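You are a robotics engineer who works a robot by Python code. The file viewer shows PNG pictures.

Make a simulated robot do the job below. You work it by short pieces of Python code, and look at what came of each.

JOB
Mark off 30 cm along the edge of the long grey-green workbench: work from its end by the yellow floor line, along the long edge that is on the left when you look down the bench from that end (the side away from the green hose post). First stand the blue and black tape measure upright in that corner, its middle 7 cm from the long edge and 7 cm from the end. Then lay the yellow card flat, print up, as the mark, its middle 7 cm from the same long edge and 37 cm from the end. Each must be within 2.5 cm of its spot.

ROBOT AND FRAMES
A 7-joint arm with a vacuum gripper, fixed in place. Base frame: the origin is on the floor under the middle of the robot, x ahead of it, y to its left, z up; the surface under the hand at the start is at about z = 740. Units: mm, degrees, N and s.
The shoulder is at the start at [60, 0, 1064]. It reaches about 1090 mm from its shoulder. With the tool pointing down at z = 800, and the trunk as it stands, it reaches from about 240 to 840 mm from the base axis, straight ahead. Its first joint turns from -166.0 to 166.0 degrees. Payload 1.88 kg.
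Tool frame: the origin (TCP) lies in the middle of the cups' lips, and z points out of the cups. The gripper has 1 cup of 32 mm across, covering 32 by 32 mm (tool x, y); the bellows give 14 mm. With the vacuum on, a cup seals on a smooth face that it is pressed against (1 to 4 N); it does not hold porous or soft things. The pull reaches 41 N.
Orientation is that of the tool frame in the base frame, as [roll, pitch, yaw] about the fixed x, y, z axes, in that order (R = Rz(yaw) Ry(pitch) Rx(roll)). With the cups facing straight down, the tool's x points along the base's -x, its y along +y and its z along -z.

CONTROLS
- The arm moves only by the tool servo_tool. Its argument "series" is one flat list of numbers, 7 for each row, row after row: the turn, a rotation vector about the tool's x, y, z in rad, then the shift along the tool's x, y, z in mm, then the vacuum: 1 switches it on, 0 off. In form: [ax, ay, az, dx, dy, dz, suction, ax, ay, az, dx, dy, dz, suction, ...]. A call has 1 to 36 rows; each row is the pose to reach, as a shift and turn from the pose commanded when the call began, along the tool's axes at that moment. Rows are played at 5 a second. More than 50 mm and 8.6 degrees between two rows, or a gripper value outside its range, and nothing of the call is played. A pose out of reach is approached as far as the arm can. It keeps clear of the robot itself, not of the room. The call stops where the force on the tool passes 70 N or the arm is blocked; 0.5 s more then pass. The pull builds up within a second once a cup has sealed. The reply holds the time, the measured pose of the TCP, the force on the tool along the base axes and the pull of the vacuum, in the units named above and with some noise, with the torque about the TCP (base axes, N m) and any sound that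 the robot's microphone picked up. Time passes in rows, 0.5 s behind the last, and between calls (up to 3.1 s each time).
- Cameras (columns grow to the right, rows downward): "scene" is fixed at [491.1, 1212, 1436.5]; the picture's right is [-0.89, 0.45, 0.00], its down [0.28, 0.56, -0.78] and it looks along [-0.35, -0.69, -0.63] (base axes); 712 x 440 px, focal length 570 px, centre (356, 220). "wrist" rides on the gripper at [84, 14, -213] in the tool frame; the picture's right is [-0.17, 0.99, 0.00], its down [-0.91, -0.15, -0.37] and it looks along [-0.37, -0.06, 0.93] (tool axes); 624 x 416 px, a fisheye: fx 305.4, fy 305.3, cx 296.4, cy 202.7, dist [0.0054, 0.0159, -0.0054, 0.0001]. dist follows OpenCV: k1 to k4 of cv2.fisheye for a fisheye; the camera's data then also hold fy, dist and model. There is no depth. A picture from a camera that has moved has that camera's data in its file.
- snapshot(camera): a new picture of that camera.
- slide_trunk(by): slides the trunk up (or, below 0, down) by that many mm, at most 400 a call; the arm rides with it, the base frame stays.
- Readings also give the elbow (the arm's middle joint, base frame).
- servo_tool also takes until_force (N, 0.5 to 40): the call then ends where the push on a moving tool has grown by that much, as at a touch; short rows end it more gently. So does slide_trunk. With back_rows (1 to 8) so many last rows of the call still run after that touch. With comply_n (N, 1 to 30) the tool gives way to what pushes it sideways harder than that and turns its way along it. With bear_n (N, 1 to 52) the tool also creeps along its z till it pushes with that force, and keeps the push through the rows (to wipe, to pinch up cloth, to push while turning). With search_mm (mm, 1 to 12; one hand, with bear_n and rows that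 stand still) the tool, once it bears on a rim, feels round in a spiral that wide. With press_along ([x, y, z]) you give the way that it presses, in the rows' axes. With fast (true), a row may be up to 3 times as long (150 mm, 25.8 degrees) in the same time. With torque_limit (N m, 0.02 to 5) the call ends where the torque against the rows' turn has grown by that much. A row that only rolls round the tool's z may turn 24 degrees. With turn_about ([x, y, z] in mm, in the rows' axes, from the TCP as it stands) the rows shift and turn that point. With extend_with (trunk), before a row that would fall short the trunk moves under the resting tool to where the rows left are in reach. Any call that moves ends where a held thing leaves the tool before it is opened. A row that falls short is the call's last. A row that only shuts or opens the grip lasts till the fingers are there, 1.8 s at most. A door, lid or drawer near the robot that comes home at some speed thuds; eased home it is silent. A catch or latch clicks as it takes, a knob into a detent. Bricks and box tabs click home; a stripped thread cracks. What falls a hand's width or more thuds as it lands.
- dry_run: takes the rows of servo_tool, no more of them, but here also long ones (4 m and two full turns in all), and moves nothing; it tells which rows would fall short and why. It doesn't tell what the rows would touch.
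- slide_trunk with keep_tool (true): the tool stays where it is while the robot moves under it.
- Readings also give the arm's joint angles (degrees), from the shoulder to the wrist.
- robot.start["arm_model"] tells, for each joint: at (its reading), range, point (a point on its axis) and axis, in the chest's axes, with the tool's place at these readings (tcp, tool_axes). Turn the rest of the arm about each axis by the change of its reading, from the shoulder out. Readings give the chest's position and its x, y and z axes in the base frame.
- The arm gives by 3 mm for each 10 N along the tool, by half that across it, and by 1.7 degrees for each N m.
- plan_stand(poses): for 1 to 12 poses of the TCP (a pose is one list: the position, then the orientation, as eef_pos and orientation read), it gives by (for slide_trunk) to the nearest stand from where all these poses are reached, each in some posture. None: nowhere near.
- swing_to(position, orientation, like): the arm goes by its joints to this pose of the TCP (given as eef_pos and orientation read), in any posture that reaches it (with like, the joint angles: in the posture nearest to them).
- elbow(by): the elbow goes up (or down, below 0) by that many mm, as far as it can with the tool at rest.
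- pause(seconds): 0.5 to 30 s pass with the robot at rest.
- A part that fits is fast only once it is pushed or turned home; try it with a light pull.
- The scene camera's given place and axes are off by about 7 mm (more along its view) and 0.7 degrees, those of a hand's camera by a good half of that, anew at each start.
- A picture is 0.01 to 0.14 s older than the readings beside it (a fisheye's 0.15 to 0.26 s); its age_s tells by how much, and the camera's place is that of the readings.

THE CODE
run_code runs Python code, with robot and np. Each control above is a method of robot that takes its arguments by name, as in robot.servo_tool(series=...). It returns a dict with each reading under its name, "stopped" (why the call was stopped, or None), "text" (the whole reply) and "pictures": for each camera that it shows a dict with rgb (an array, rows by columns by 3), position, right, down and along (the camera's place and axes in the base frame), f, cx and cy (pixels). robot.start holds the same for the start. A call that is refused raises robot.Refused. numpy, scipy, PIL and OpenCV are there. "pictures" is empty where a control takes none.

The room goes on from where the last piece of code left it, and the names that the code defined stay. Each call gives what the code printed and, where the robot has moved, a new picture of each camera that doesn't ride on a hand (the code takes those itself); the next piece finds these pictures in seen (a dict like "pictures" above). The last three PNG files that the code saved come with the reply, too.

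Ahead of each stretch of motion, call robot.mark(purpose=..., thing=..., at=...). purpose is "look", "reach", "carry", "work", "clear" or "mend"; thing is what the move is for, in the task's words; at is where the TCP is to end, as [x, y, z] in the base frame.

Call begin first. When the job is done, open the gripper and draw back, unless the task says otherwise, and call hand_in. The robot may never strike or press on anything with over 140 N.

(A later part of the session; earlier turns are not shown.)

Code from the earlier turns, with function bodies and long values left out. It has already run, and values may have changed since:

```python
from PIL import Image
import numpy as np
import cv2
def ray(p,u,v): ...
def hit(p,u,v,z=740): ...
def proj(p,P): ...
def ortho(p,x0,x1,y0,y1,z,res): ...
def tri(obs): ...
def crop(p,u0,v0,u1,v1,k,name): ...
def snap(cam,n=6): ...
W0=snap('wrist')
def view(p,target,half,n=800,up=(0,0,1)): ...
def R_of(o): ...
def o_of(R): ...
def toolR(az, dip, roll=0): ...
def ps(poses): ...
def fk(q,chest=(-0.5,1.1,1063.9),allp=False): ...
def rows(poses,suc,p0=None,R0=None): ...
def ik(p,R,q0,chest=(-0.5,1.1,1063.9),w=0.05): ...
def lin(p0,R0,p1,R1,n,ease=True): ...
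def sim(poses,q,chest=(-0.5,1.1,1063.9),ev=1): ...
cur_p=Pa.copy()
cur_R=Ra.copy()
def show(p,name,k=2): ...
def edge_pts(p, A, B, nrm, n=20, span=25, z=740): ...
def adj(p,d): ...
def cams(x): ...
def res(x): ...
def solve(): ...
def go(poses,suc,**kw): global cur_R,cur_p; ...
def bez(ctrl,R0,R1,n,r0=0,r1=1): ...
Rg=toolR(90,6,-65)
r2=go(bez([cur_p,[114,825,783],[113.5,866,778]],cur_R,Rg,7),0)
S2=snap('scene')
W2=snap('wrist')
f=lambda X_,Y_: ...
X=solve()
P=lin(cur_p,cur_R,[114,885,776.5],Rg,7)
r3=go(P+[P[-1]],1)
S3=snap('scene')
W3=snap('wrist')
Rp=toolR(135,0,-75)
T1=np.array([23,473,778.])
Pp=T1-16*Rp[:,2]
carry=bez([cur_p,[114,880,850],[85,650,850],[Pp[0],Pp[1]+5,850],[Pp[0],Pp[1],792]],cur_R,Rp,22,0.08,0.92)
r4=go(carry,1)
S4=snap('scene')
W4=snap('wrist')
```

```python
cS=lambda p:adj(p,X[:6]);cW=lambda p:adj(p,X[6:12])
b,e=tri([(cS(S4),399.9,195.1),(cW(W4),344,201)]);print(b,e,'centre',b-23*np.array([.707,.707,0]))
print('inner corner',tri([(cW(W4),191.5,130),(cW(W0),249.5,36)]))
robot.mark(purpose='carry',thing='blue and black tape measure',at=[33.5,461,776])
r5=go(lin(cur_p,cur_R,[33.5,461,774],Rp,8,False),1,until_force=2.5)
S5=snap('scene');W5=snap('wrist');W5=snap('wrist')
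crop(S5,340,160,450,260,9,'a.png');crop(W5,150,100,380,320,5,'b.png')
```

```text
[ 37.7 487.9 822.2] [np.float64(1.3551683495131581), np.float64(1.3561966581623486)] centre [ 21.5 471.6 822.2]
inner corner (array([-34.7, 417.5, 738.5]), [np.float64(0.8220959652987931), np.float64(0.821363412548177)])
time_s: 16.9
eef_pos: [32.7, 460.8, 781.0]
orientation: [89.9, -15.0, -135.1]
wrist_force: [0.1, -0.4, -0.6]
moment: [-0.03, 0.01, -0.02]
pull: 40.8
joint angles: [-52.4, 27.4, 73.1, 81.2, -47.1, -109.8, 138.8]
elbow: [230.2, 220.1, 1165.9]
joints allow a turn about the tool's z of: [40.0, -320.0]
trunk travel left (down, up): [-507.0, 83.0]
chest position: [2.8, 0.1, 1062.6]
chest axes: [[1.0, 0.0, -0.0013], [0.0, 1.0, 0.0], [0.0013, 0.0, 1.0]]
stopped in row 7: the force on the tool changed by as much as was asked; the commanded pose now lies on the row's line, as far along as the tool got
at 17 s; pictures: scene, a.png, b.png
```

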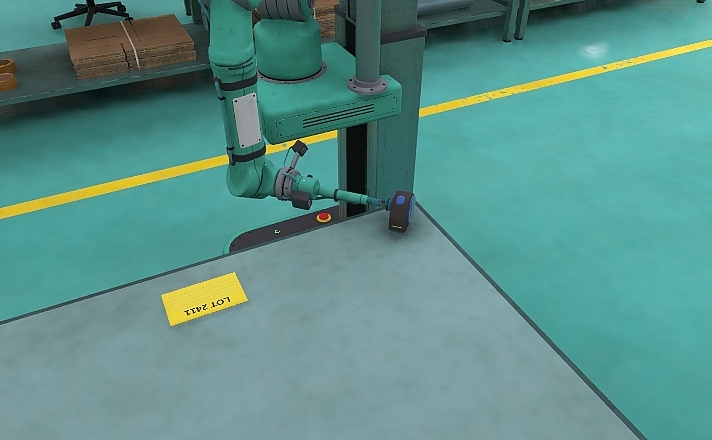

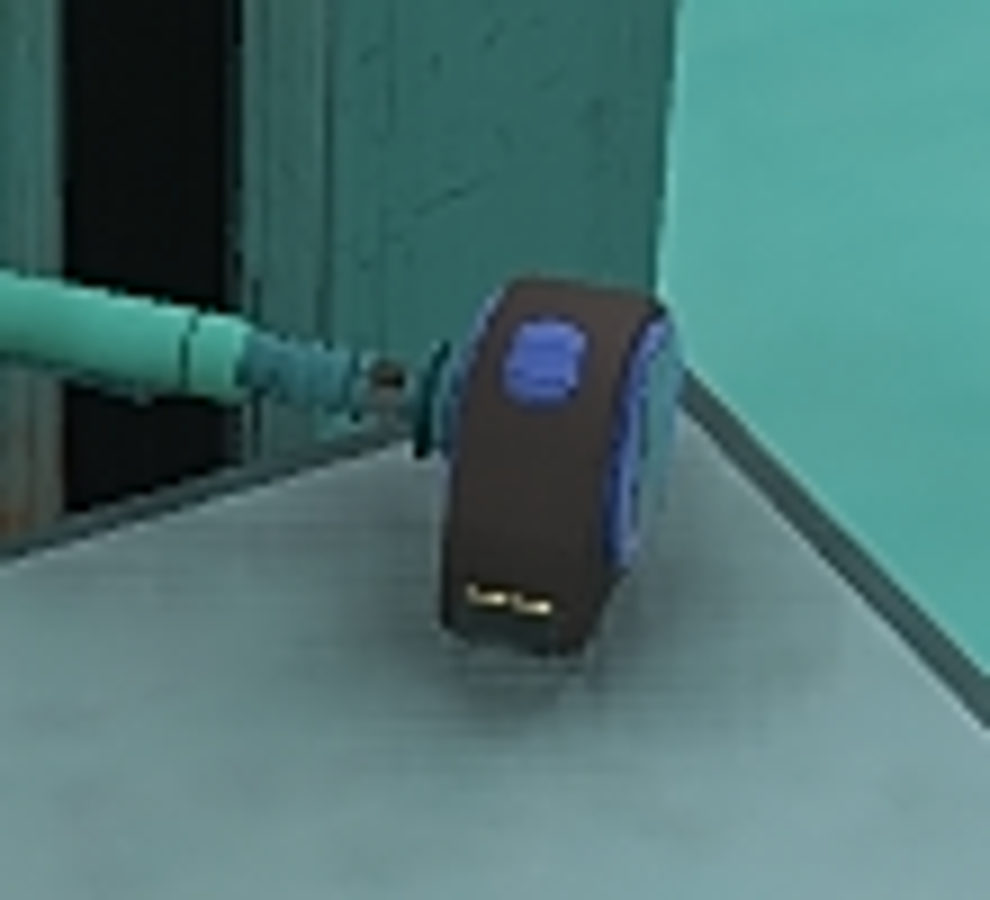

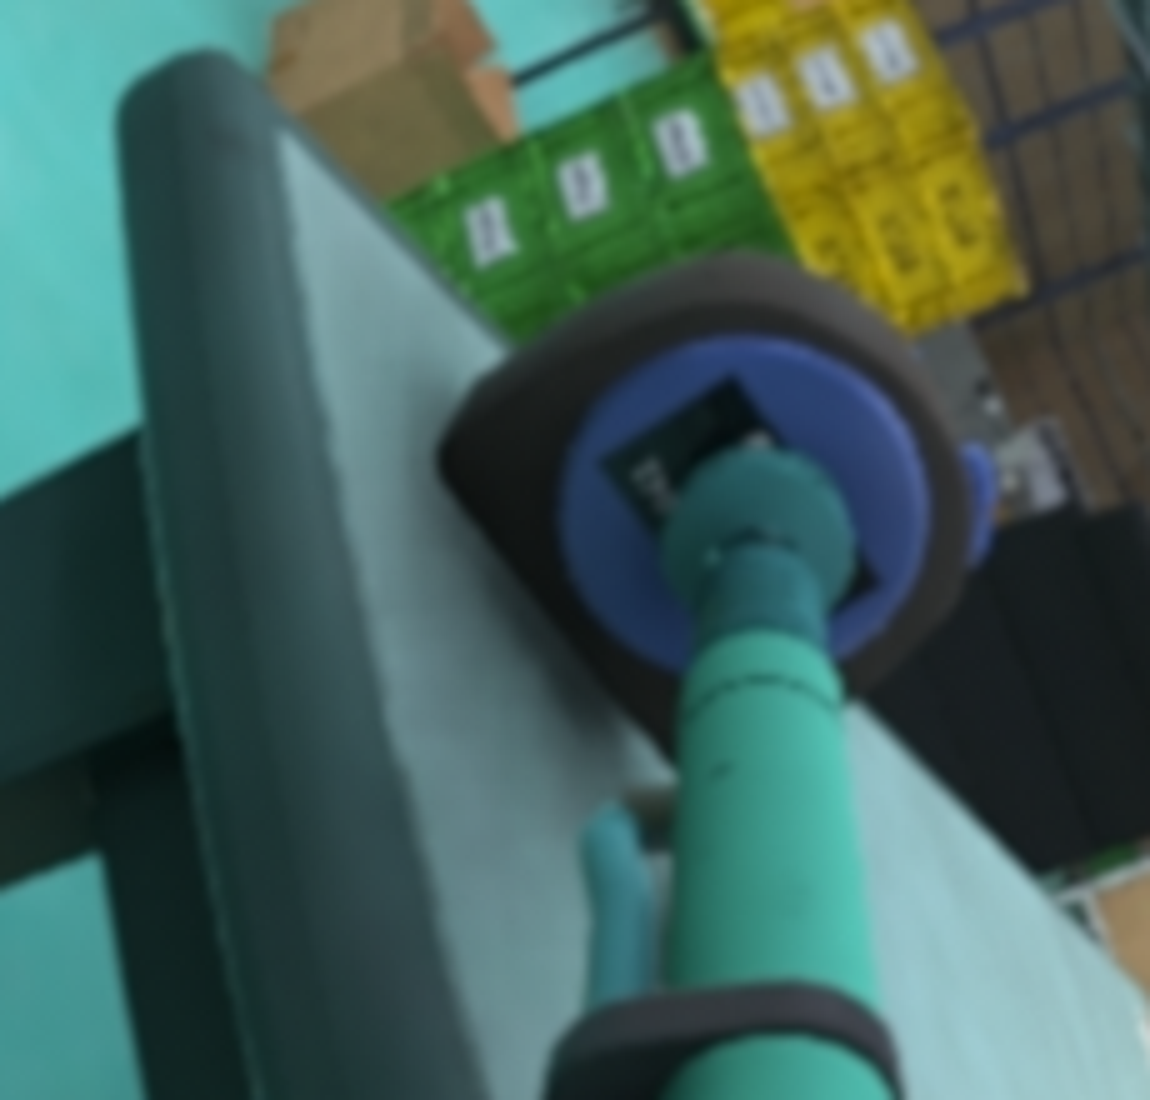

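```python
r=robot.pause(seconds=1.0);print(r['text'])
def hitplane(p,u,v,P0,n):
    d=ray(p,u,v);o=np.array(p['position']);return o+d*((P0-o)@n)/(d@n)
w=cW(W5);tcp=W5['position']+229.4*W5['along'];print(tcp)
for X_,Y_ in [(440,462),(560,625),(668,762),(745,505)]: print(hitplane(w,150+X_/5-.5,100+Y_/5-.5,tcp,Rp[:,2]))
print('before',[hitplane(cW(W2),*f(*a),np.array([114,883,0]),np.array([0,1,0])) for a in [(162,385),(320,605),(455,770),(556,460)]])
print(tri([(cS(S5),340+546/9-.5,160+362/9-.5),(w,150+972/5-.5,100+505/5-.5)]))
```

```text
time_s: 17.9
eef_pos: [32.6, 460.8, 781.0]
orientation: [89.9, -15.0, -135.1]
wrist_force: [0.1, -0.4, -1.4]
mean force: [0.34, -0.12, -2.02]
moment: [-0.04, -0.03, -0.02]
pull: 40.8
joint angles: [-52.4, 27.4, 73.1, 81.2, -47.1, -109.8, 138.8]
elbow: [230.2, 220.1, 1165.9]
trunk travel left (down, up): [-507.0, 83.0]
chest position: [2.8, 0.1, 1062.7]
chest axes: [[1.0, 0.0, -0.0013], [0.0, 1.0, 0.0], [0.0013, 0.0, 1.0]]
[ 34.5 461.  780.5]
[ 16.1 442.6 742.9]
[ 37.8 464.2 747. ]
[ 57.9 484.3 751.4]
[ 33.4 459.9 780.4]
before [array([ 83.4, 883. , 742.7]), array([115.2, 883. , 741.1]), array([141.7, 883. , 741.3]), array([114.9, 883. , 774.7])]
(array([ 35.7, 486.9, 810.9]), [np.float64(0.846330502817121), np.float64(0.8485129460735585)])
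at 18 s; pictures: scene
```

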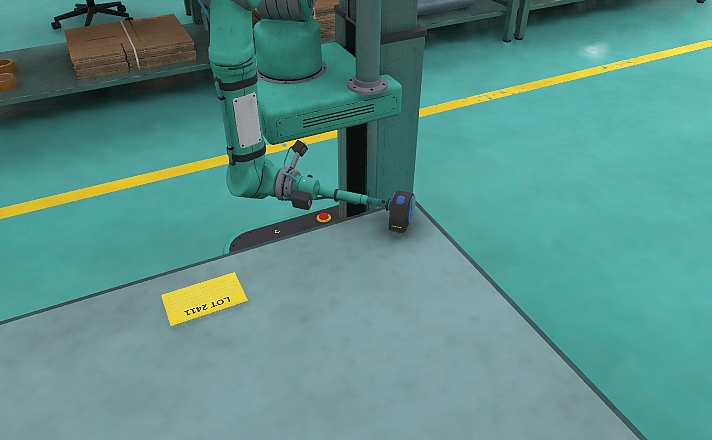

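```python
def intool(p,r):
    R=R_of(r['orientation']);q=dict(p);q['position']=R.T@(p['position']-np.array(r['eef_pos']))
    for k in('right','down','along'):q[k]=R.T@p[k]
    return q
bx=tri([(intool(cS(S2),r2),340+335/5-.5,180+682/5-.5),(intool(cS(S4),r4),307,205)]);print('valve box corner',bx)
Rp=toolR(135,0,-65.5);Pp=np.array([33.5,461,774.5]);bw=Pp+Rp@bx[0];print(bw)
assert bw[1]<397 or bw[2]>748
robot.mark(purpose='carry',thing='blue and black tape measure',at=Pp.tolist())
P=bez([cur_p,Pp],cur_R,Rp,7,0,0.6)
r6=go(P+[P[-1]]*3,1)
S6=snap('scene');W6=snap('wrist');W6=snap('wrist')
crop(S6,340,160,450,260,9,'a.png');crop(W6,150,100,380,320,5,'b.png')
```

```text
valve box corner (array([ -42.9,  -11.9, -162.7]), [np.float64(1.7952431797481776), np.float64(1.7950231999250574)])
[172.7 370.  745.9]
time_s: 20.0
eef_pos: [34.4, 460.6, 776.1]
orientation: [89.9, -24.7, -134.6]
wrist_force: [-0.7, -0.1, 5.4]
mean force: [-1.06, -0.34, 5.46]
moment: [-0.19, 0.18, -0.06]
pull: 40.1
joint angles: [-52.2, 29.7, 71.1, 81.2, -47.7, -109.9, 148.2]
elbow: [235.1, 225.7, 1159.7]
joints allow a turn about the tool's z of: [30.0, -320.0]
trunk travel left (down, up): [-507.0, 83.0]
chest position: [2.7, -0.2, 1062.7]
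chest axes: [[1.0, 0.0, -0.0012], [0.0, 1.0, 0.0002], [0.0012, -0.0002, 1.0]]
at 20 s; pictures: scene, a.png, b.png
```

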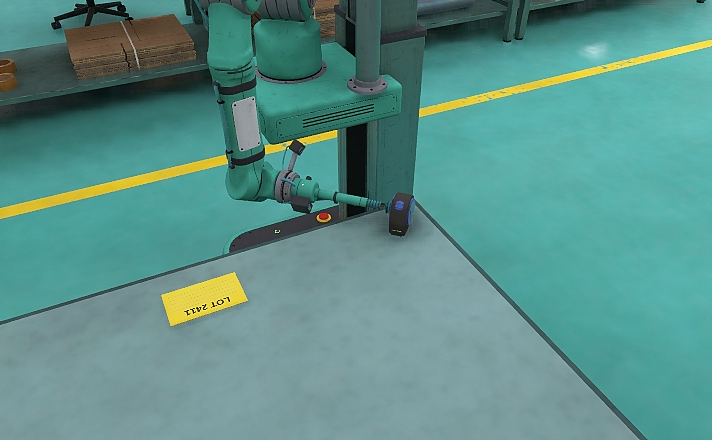

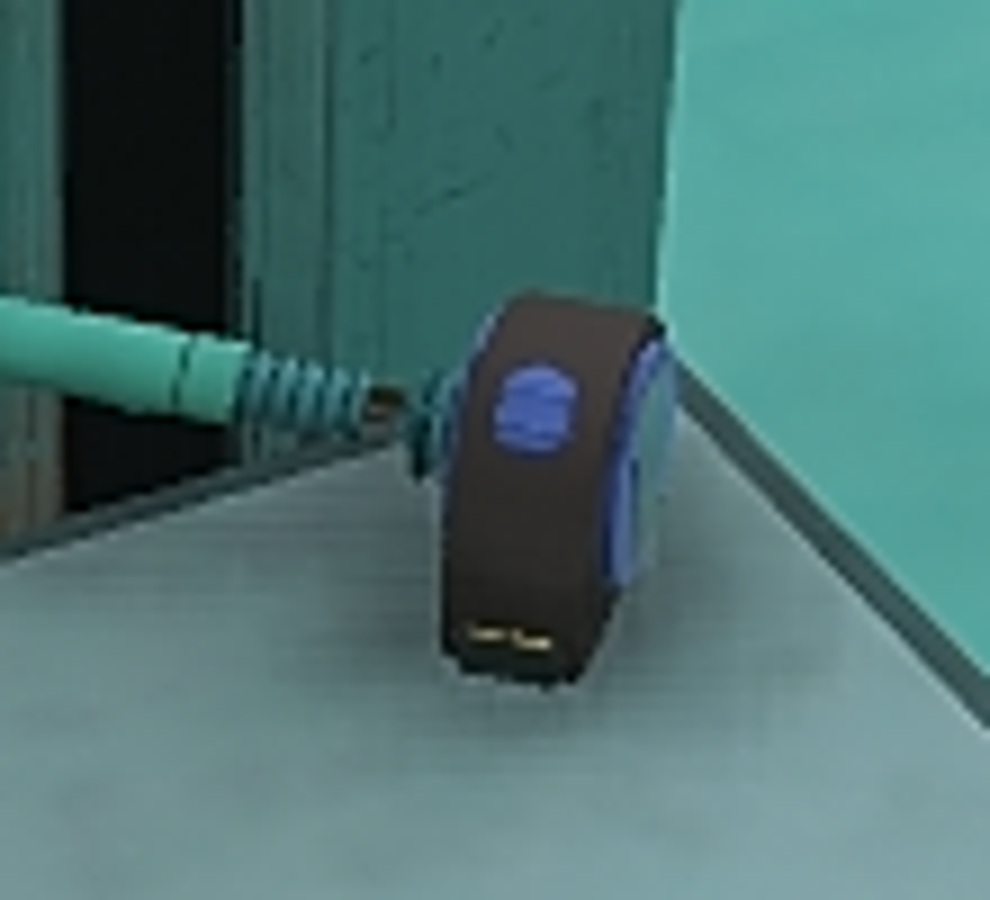

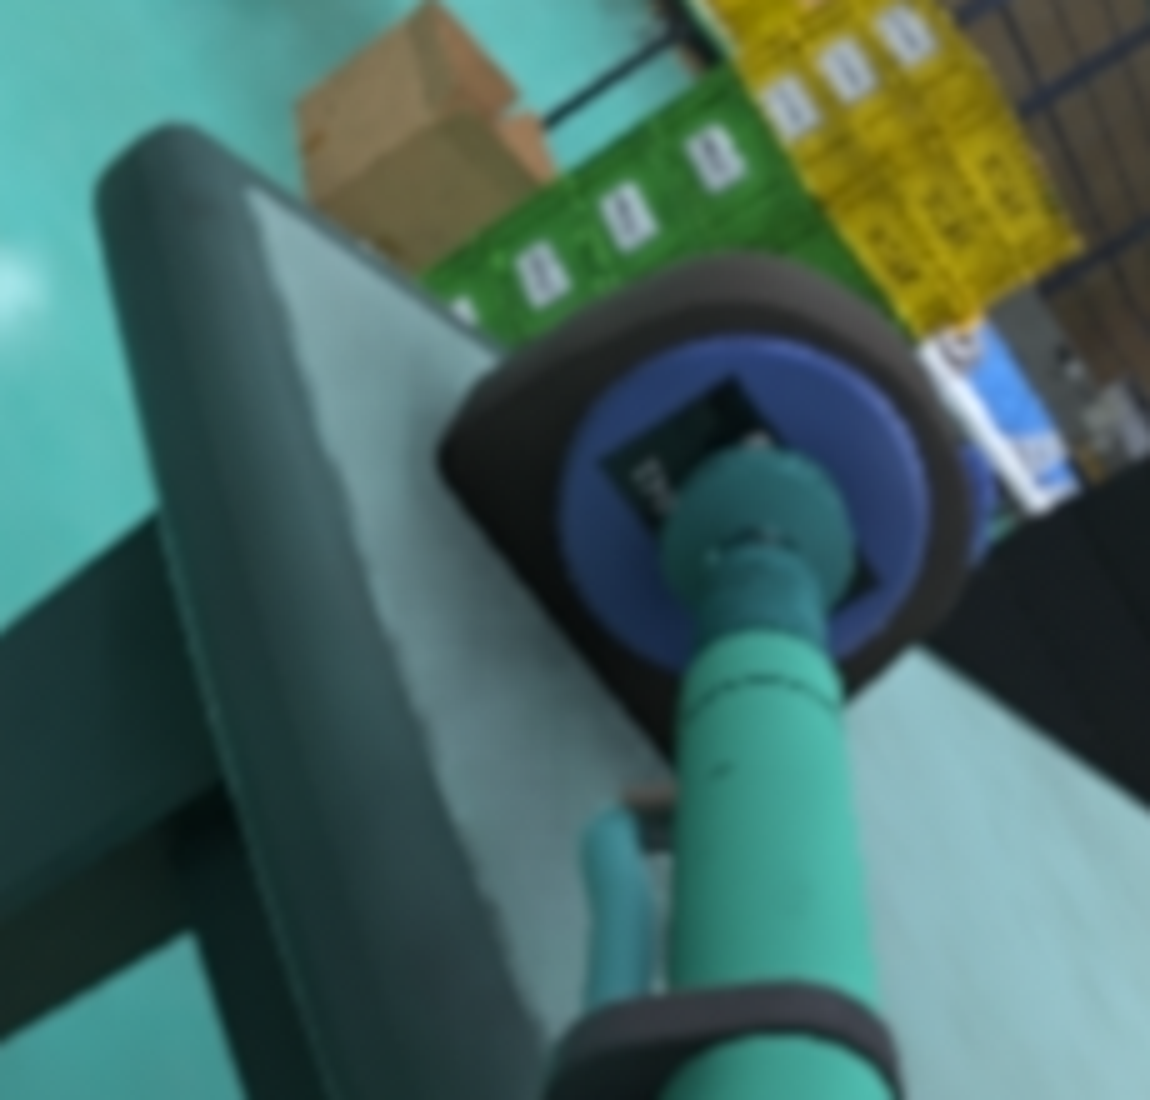

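```python
card=np.mean(X[28:36].reshape(4,2),0);print(card)
Rb=toolR(130,14,-65.5);Pb=np.array([95,440,850.])
back=bez([cur_p,cur_p-45*Rp[:,2]+[0,0,3],[80,425,800],Pb],cur_R,Rb,9,0.25,1)
print(robot.dry_run(series=rows(back,0))['text'])
qb=sim(back,np.array(r6['joint angles']))
Pc=np.r_[card,790.]
for yaw in (-60,-90,-30):
    Rc=toolR(90,90,yaw)
    qc,e=ik(Pc,Rc,np.array([-54,25,40,70,-15,55,100.]));print(yaw,qc,e)
    print(ps([(np.r_[card,740],Rc),([23,772,740],Rc),([23,772,800],Rc)]))
Rc=toolR(90,90,-60);qc,e=ik(Pc,Rc,np.array([-54,25,40,70,-15,55,100.]))
for t in np.linspace(0,1,11):
    P,R,pts=fk(qb+(qc-qb)*t,allp=True);print(P,R[:,2],pts[5])
```

```text
[417.7 500. ]
every row is in reach
[ 36.7 457.8 774.9] [ -51.3   30.    71.4   81.1  -48.3 -109.8  147.6] 0.0 wrist [253.1 241.4 774.8] elb [ 238.6  222.8 1158.6]
[ 44.8 450.3 776.6] [ -49.2   29.6   71.4   81.4  -50.4 -109.7  147.5] 0.0 wrist [261.1 233.9 776.5] elb [ 246.1  215.8 1160.3]
[ 55.1 441.7 780.9] [ -46.7   28.7   71.3   82.2  -53.  -109.3  147.6] 0.0 wrist [271.2 225.1 781.8] elb [ 254.2  206.4 1165.4]
[ 65.6 435.  789. ] [ -44.6   24.    71.2   86.1  -56.1 -105.1  146.5] 0.0 wrist [277.5 214.8 805.6] elb [ 255.4  192.5 1188.8]
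[ 75.1 431.9 801.2] [ -43.2   18.6   70.4   90.6  -58.5 -100.8  146.3] 0.0 wrist [281.8 208.6 834.3] elb [ 251.1  179.3 1216.4]
[ 83.1 432.3 816.5] [-42.6  13.2  69.   95.  -60.1 -96.9 146.9] 0.0 wrist [284.3 207.  865.2] elb [ 241.7  167.3 1245.2]
[ 89.3 435.3 832.4] [-42.7   8.5  67.3  98.7 -61.3 -93.5 148.2] 0.0 wrist [285.4 208.6 894.1] elb [ 229.9  156.8 1271. ]
[ 93.5 438.5 845. ] [-43.1   5.3  65.7 101.2 -62.1 -91.1 149.5] 0.0 wrist [285.8 211.2 915.6] elb [ 219.6  148.9 1289.2]
[ 95. 440. 850.] [-43.2   4.1  65.1 102.2 -62.4 -90.1 150.1] 0.0 wrist [285.9 212.5 924. ] elb [ 215.4  145.8 1296. ]
-60 [-54.4  28.3  33.7  65.6 -16.6  61.4  67.9] 0.03404046849082623
by: None
-90 [-54.4  28.8  32.5  66.5 -16.5  61.1  38. ] 0.0586748981127592
by: None
-30 [-54.4  27.8  34.9  64.6 -16.7  61.7  97.8] 0.014449909054693115
by: None
[ 95. 440. 850.] [-0.6  0.7 -0.2] [285.9 212.5 924. ]
[178.6 492.3 814.1] [-0.4  0.8 -0.4] [307.4 242.1 934.2]
[265.2 526.9 788.8] [-0.2  0.8 -0.5] [327.4 272.  946.2]
[347.  544.1 772.7] [ 0.   0.8 -0.6] [345.5 302.  959.8]
[417.  546.2 763.7] [ 0.2  0.7 -0.7] [361.9 332.  975.2]
[469.6 537.3 759.4] [ 0.3  0.6 -0.8] [376.3 361.7 992. ]
[501.4 522.3 758. ] [ 0.4  0.4 -0.8] [ 388.7  391.1 1010.4]
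[510.7 506.9 758.8] [ 0.4  0.3 -0.9] [ 399.   419.7 1030. ]
[498.  495.9 762.7] [ 0.3  0.2 -0.9] [ 407.3  447.6 1050.9]
[465.7 493.  772. ] [ 0.2  0.1 -1. ] [ 413.5  474.4 1073. ]
[417.7 500.  790. ] [ 0.  0. -1.] [ 417.6  500.  1096. ]
at 20 s; pictures: scene
```

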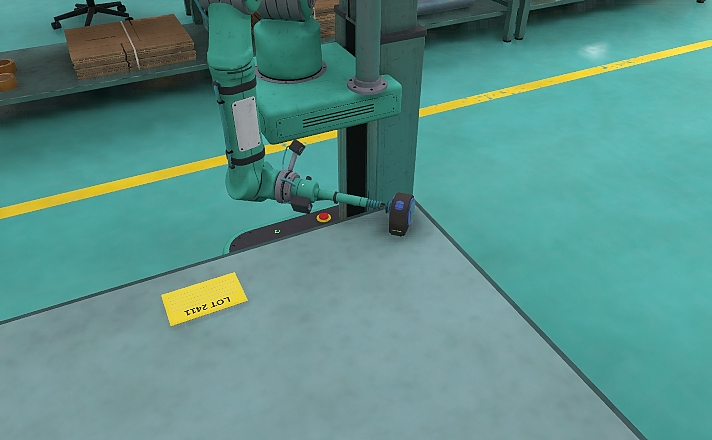

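```python
Rc=toolR(90,90,-30)
print('card',ps([(np.r_[card,740],Rc)]))
for y in (720,740,750,760,772):
    print(y,[ps([([23,y,z],Rc)]) for z in (741,770)])
for dip in (88,86,84,82,80):
    print(dip,[ps([([23,772,z],toolR(90,dip,-30))]) for z in (741,770)])
print(ik(np.array([23,772,741.]),Rc,np.array([-90,60,20,20,-20,80,130.])))
for dip in (90,87):
  print(robot.dry_run(series=rows([back[-1],(np.r_[card,820],Rc),(np.r_[card,741],Rc),(np.r_[card,780],Rc),([23,760,780],toolR(90,dip,-30)),([23,772,741],toolR(90,dip,-30))],0))['text'])
```

```text
card by: 0.0
720 ['by: 0.0', 'by: 0.0']
740 ['by: 0.0', 'by: 0.0']
750 ['by: None', 'by: None']
760 ['by: None', 'by: None']
772 ['by: None', 'by: None']
88 ['by: None', 'by: None']
86 ['by: None', 'by: None']
84 ['by: 0.0', 'by: 0.0']
82 ['by: 0.0', 'by: 0.0']
80 ['by: 0.0', 'by: 0.0']
(array([-92.7,  74.1,  10.6,  19. , -27. ,  91.1, 125.7]), np.float64(0.09430979577024909))
would fall short: row 2, 3, 4, 5, 6 (row 2: joint 7 at its end (1 is at the shoulder); short by 184.0 mm and 58.0 degrees; another posture of the arm reaches the last pose; with extend_with the robot looks for a place from which the rows are in reach)
would fall short: row 2, 3, 4, 5, 6 (row 2: joint 7 at its end (1 is at the shoulder); short by 184.0 mm and 58.0 degrees; another posture of the arm reaches the last pose; with extend_with the robot looks for a place from which the rows are in reach)
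at 20 s; pictures: scene
```

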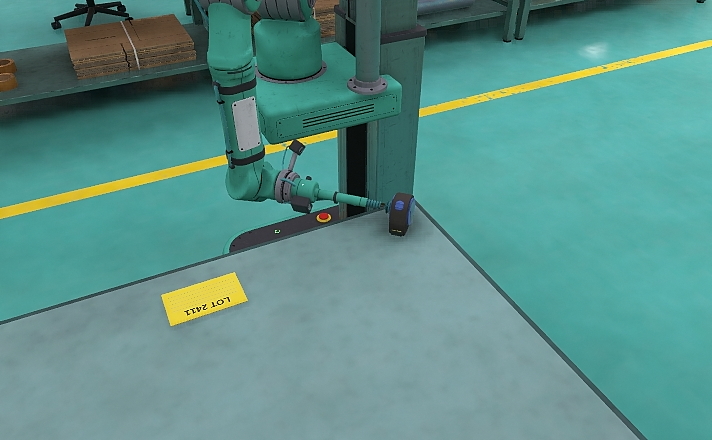

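```python
Pb=np.array([100,440,865.])
back=bez([cur_p,cur_p-45*Rp[:,2]+[0,0,3],[80,425,800],Pb],cur_R,Rb,9,0.25,1)
robot.mark(purpose='clear',thing='blue and black tape measure',at=Pb.tolist())
r=go([(cur_p,cur_R)]*2,0)
if r['pull']<2:
    r7=go(back,0)
S7=snap('scene');W7=snap('wrist');W7=snap('wrist')
crop(S7,340,160,450,260,9,'a.png');show(W7,'b.png')
```

```text
time_s: 21.7
eef_pos: [35.1, 461.2, 774.4]
orientation: [90.0, -24.6, -134.6]
wrist_force: [0.6, 0.0, 0.6]
mean force: [-0.13, -0.23, 1.36]
moment: [-0.05, 0.02, -0.01]
pull: 0.1
joint angles: [-51.9, 30.0, 71.1, 81.0, -48.0, -109.8, 148.0]
elbow: [238.3, 227.1, 1160.7]
joints allow a turn about the tool's z of: [30.0, -320.0]
trunk travel left (down, up): [-507.0, 83.0]
chest position: [0.2, 0.8, 1063.9]
chest axes: [[1.0, 0.0, -0.0001], [0.0, 1.0, -0.001], [0.0001, 0.001, 1.0]]
time_s: 24.0
eef_pos: [100.5, 439.6, 864.0]
orientation: [105.4, -23.7, -146.4]
wrist_force: [-1.4, -0.3, -0.3]
moment: [0.04, 0.03, -0.05]
pull: 0.1
joint angles: [-42.5, 1.9, 62.8, 104.5, -63.6, -90.3, 152.5]
elbow: [210.2, 136.6, 1307.6]
joints allow a turn about the tool's z of: [20.0, -40.0]
trunk travel left (down, up): [-507.0, 83.0]
chest position: [-0.1, 0.8, 1058.7]
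chest axes: [[1.0, 0.0, 0.0], [0.0, 1.0, -0.0008], [0.0, 0.0008, 1.0]]
at 24 s; pictures: scene, a.png, b.png
```

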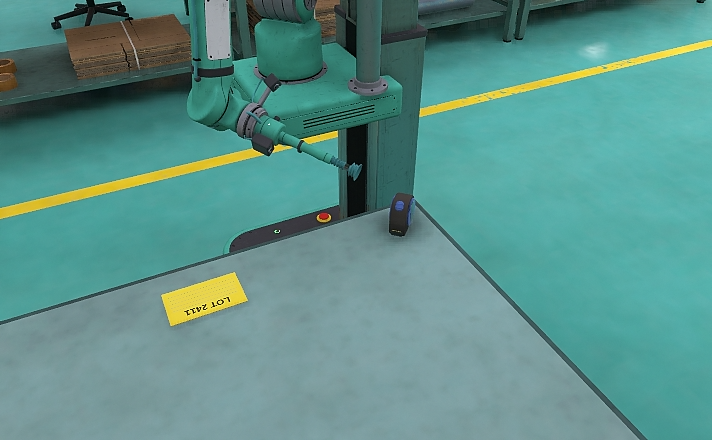

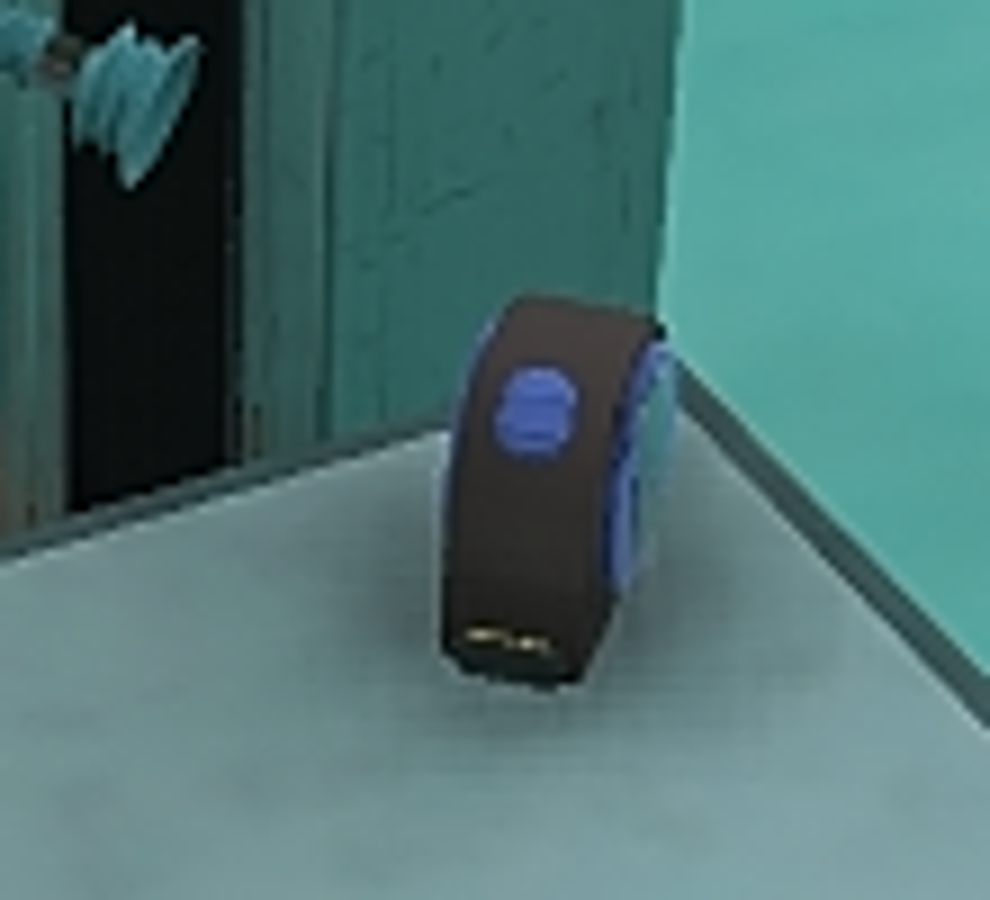

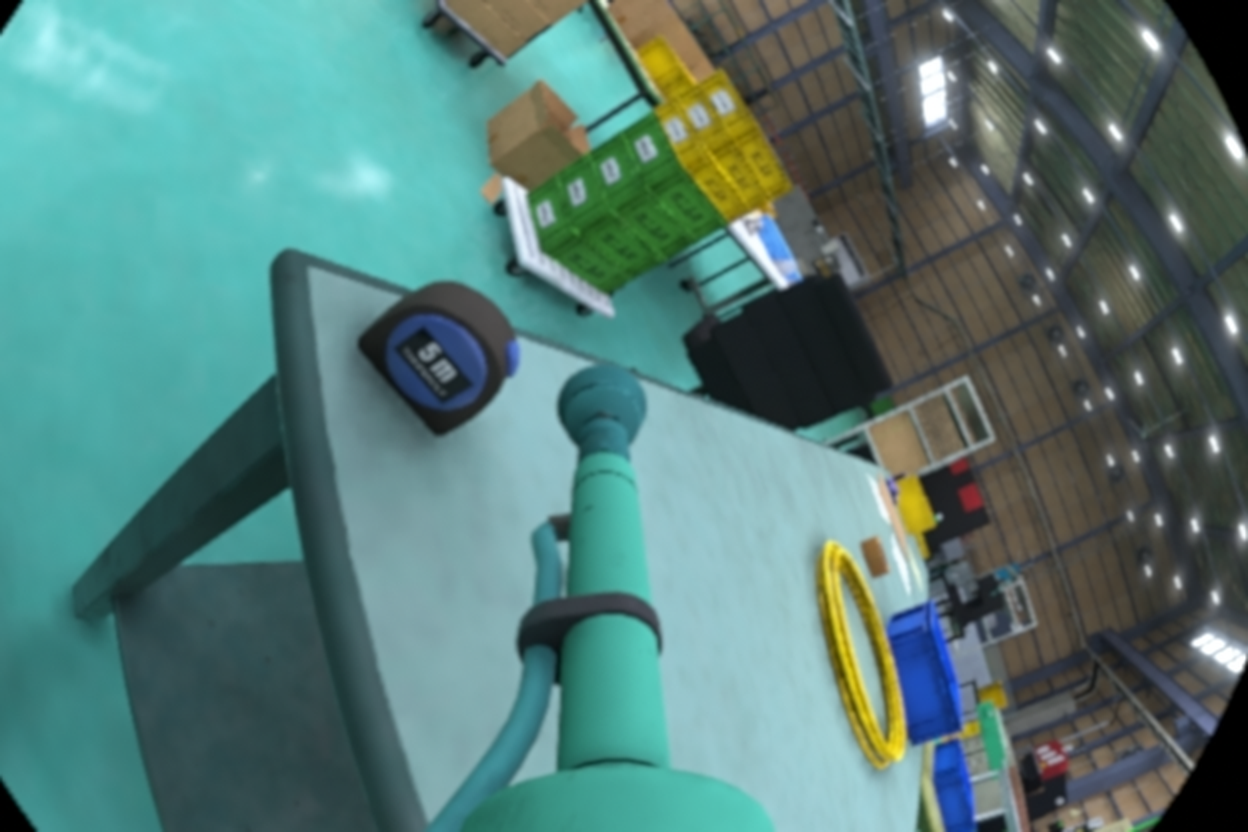

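```python
w=cW(W7);print('corner',hit(w,153,132.5,741),'base',hit(w,179,171,742),hit(w,218,217,742))
Rc=toolR(90,90,-30);Pc=np.array([417.5,486,820.])
qc,e=ik(Pc,Rc,np.array([-54,28,35,65,-15,60,100.]));print(qc,e)
qb=np.array(r7['joint angles']);zmin=min(fk(qb+(qc-qb)*t)[0][2] for t in np.linspace(0,1,21));print(zmin)
assert zmin>772
robot.mark(purpose='reach',thing='yellow card',at=[417.5,486,740])
r8=robot.swing_to(position=Pc.tolist(),orientation=o_of(Rc),like=qc.tolist());print(r8['text'])
cur_p=Pc.copy();cur_R=Rc.copy()
S8=snap('scene');W8=snap('wrist');W8=snap('wrist')
show(W8,'a.png');Image.fromarray(ortho(cW(W8),320,520,390,590,741,0.25)).save('b.png')
print(robot.dry_run(series=rows([([417.5,486,739],Rc),([417.5,486,780],Rc),([23,757,780],Rc),([23,757,739],Rc)],0))['text'])
```

```text
corner [-31.4 412.7 741. ] base [ 10.2 440.8 742. ] [ 58.3 484.8 742. ]
[-53.7  24.1  34.   67.7 -17.3  63.6  96.5] 0.0038603730656704433
787.3065410308467
time_s: 30.1
eef_pos: [417.8, 486.0, 819.8]
orientation: [179.9, 0.4, 120.2]
wrist_force: [0.5, -0.4, -0.4]
moment: [-0.01, 0.0, 0.02]
pull: 0.1
joint angles: [-53.7, 26.3, 27.6, 72.4, -17.3, 62.8, 96.9]
elbow: [224.3, 221.3, 1322.8]
trunk travel left (down, up): [-507.0, 83.0]
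chest position: [0.2, 1.3, 1058.7]
chest axes: [[1.0, 0.0, -0.0003], [0.0, 1.0, -0.0014], [0.0003, 0.0014, 1.0]]
every row is in reach
at 30 s; pictures: scene, a.png, b.png
```

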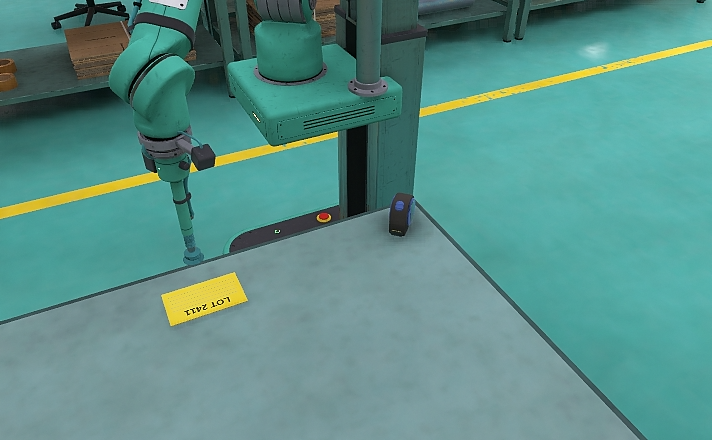

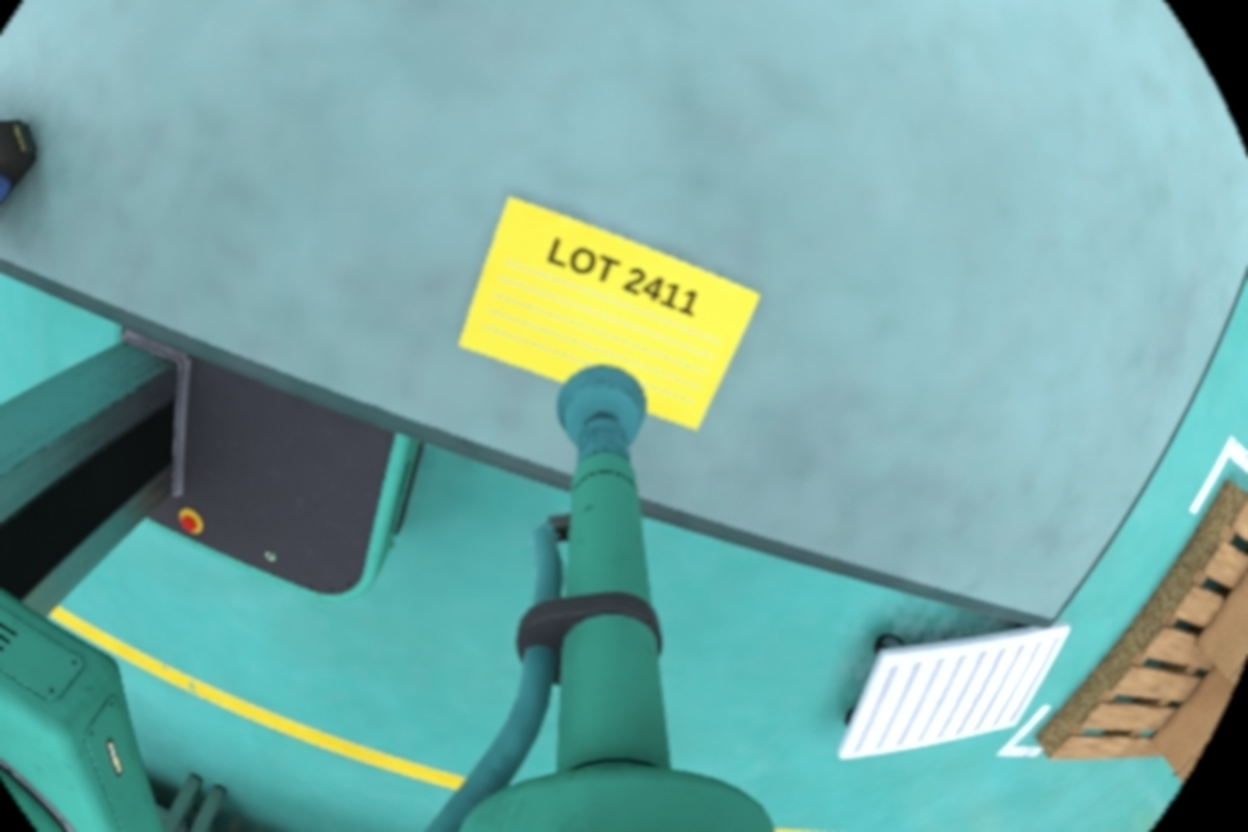

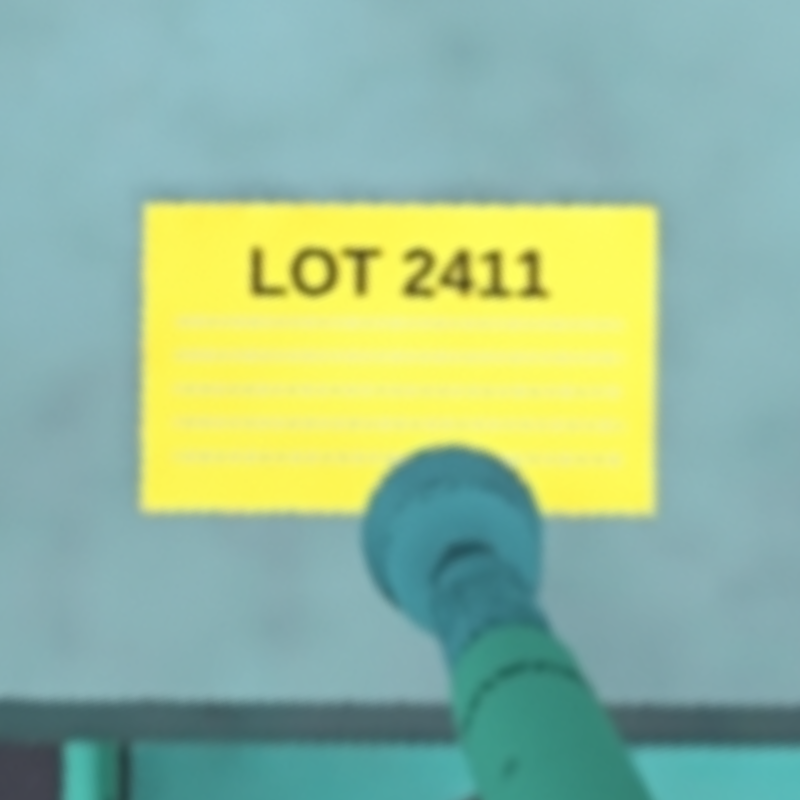

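```python
Pg=np.array([419,487,739.5])
robot.mark(purpose='reach',thing='yellow card',at=Pg.tolist())
P=bez([cur_p,[419,487,750],Pg],cur_R,Rc,9)
r9=go(P+[P[-1]],[0]*5+[1]*5)
W9=snap('wrist');W9=snap('wrist')
Image.fromarray(ortho(cW(W9),320,520,390,590,741,0.25)).save('b.png')
```

```text
time_s: 32.1
eef_pos: [419.4, 488.2, 740.9]
orientation: [179.8, 0.1, 120.1]
wrist_force: [0.3, -1.4, 4.6]
moment: [0.01, 0.03, 0.08]
pull: 11.2
joint angles: [-53.7, 31.8, 31.2, 70.6, -14.5, 53.9, 99.4]
elbow: [235.7, 238.9, 1284.4]
joints allow a turn about the tool's z of: [70.0, -270.0]
trunk travel left (down, up): [-507.0, 83.0]
chest position: [-0.2, 0.8, 1058.8]
chest axes: [[1.0, 0.0, 0.0001], [0.0, 1.0, -0.0009], [-0.0001, 0.0009, 1.0]]
at 32 s; pictures: scene, b.png
```

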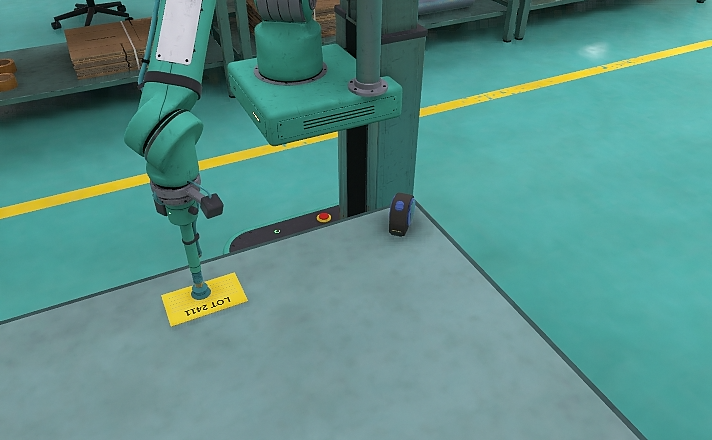

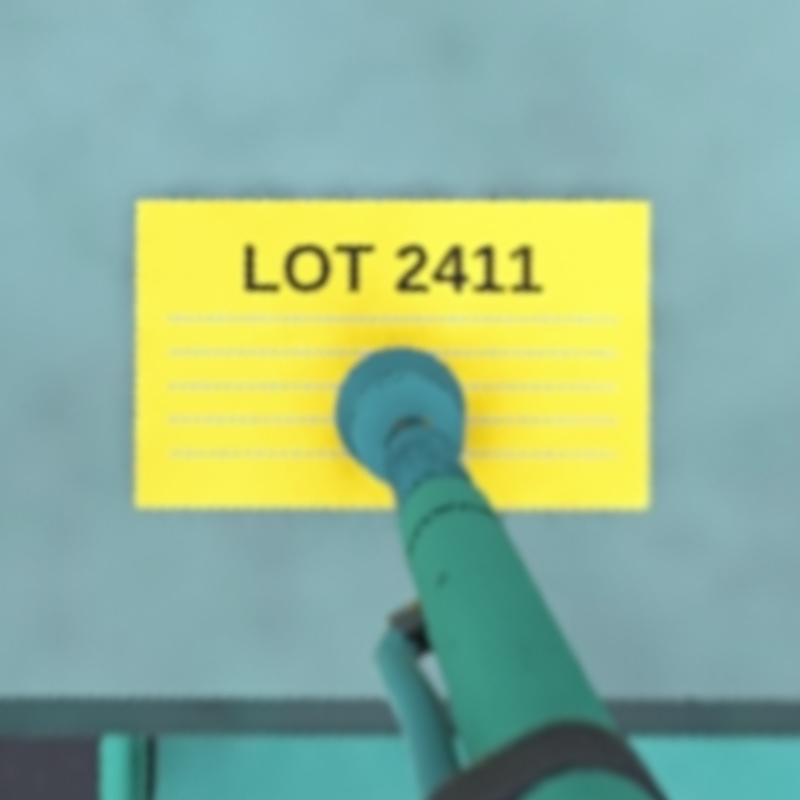

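```python
Pm=np.array([24,757.5,741.])
carry2=bez([cur_p,cur_p+[0,0,70],[230,630,800],Pm+[0,0,65],Pm+[0,0,10],Pm],cur_R,Rc,26)
print(max(np.linalg.norm(a[0]-b[0]) for a,b in zip(carry2,carry2[1:])))
d=robot.dry_run(series=rows(carry2,1));print(d['text'])
assert 'every row' in d['text']
robot.mark(purpose='carry',thing='yellow card',at=Pm.tolist())
r10=go(carry2,1)
W10=snap('wrist');W10=snap('wrist');show(W10,'a.png')
Image.fromarray(ortho(cW(W10),-100,200,370,870,741,0.5)).save('b.png')
```

```text
46.68681483013074
every row is in reach
time_s: 37.5
eef_pos: [23.5, 758.1, 741.2]
orientation: [-179.9, -0.2, 120.2]
wrist_force: [0.4, 0.7, 0.6]
moment: [-0.01, -0.02, 0.03]
pull: 10.6
joint angles: [-92.7, 66.6, 10.2, 33.5, -23.5, 82.2, 129.0]
elbow: [40.6, 385.1, 1143.8]
joints allow a turn about the tool's z of: [40.0, -300.0]
trunk travel left (down, up): [-507.0, 83.0]
chest position: [-0.2, 2.1, 1058.9]
chest axes: [[1.0, 0.0, 0.0005], [0.0, 1.0, -0.0014], [-0.0005, 0.0014, 1.0]]
at 38 s; pictures: scene, a.png, b.png
```

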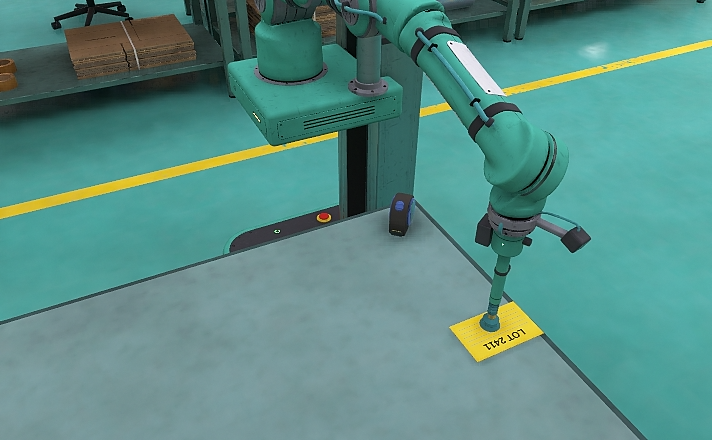

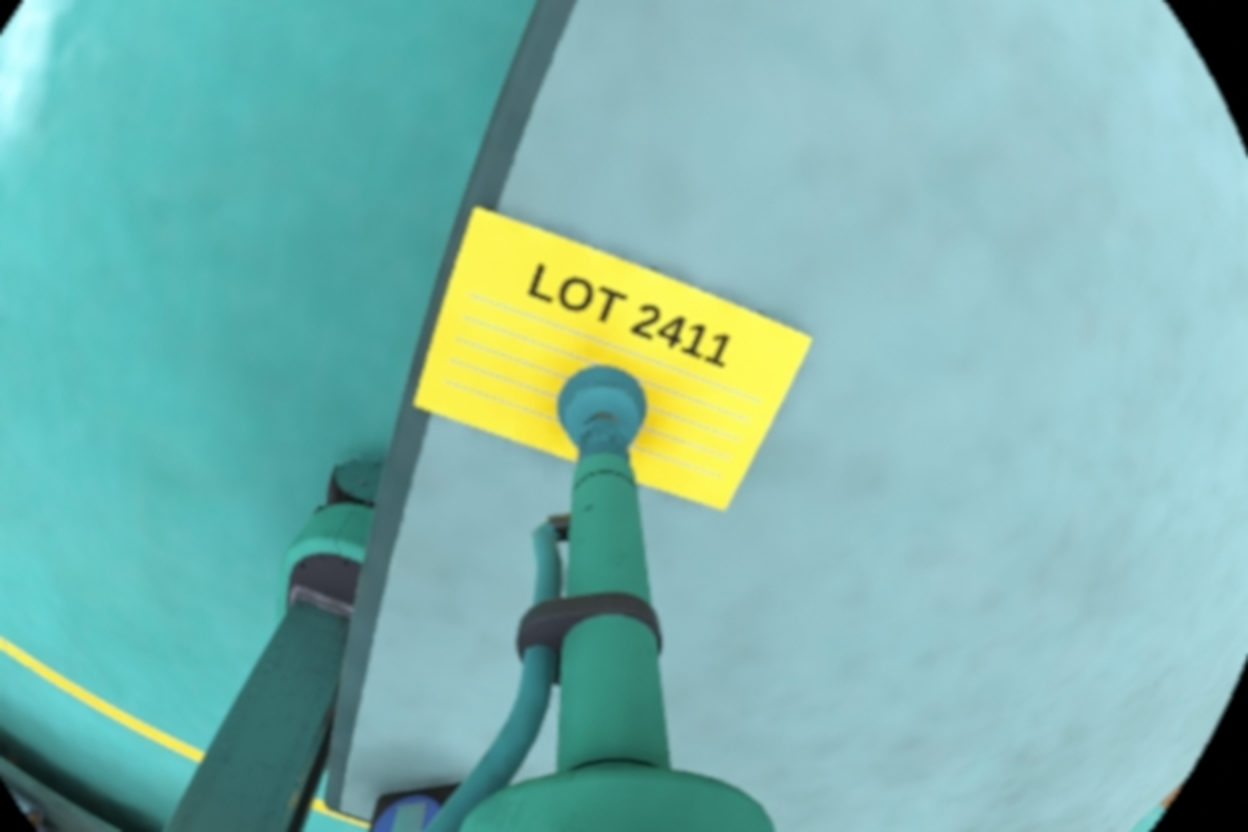

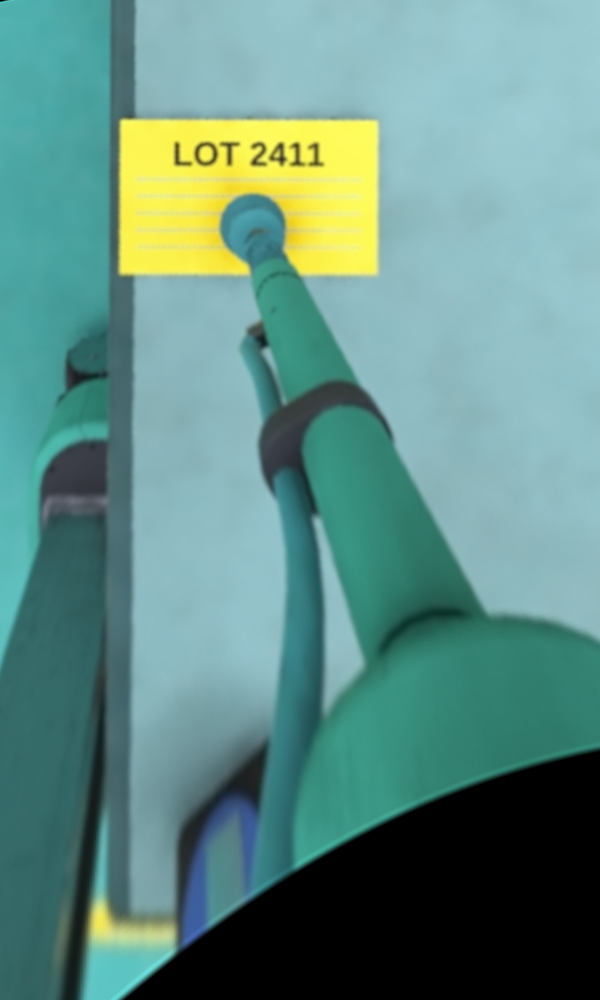

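```python
Pe=np.array([55,705,890.])
up=[(cur_p,cur_R)]*3+bez([cur_p,cur_p+[0,0,70],Pe],cur_R,Rc,9)
d=robot.dry_run(series=rows(up,0));print(d['text']);assert 'every row' in d['text']
robot.mark(purpose='clear',thing='yellow card',at=Pe.tolist())
r11=go(up,0)
S11=snap('scene');W11=snap('wrist');W11=snap('wrist');show(W11,'a.png')
ims=[]
for p in (cS(S11),cW(W11)):
    im=ortho(p,-100,200,370,870,741,0.5).copy()
    for P in ((23,472.5),(23,772.5)): cv2.circle(im,(int((P[0]+100)*2),int((870-P[1])*2)),50,(255,0,0),1)
    ims.append(im)
Image.fromarray(np.hstack(ims)).save('b.png')
b=hit(cS(S11),340+536/9-.5,160+412/9-.5,801.8);print('tape centre',b[:2]-23*np.array([.707,.707]))
```

```text
every row is in reach
time_s: 40.8
eef_pos: [54.9, 703.9, 890.0]
orientation: [-179.9, -0.2, 120.2]
wrist_force: [0.6, -0.1, 0.3]
moment: [0.0, -0.03, -0.02]
pull: 0.1
joint angles: [-90.4, 43.6, 14.2, 49.8, -24.8, 85.6, 125.4]
elbow: [58.7, 322.8, 1273.8]
joints allow a turn about the tool's z of: [50.0, -290.0]
trunk travel left (down, up): [-507.0, 83.0]
chest position: [-0.2, 2.5, 1058.9]
chest axes: [[1.0, 0.0, 0.0005], [0.0, 1.0, -0.0018], [-0.0005, 0.0018, 1.0]]
tape centre [ 22.4 473.4]
at 41 s; pictures: scene, a.png, b.png
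```

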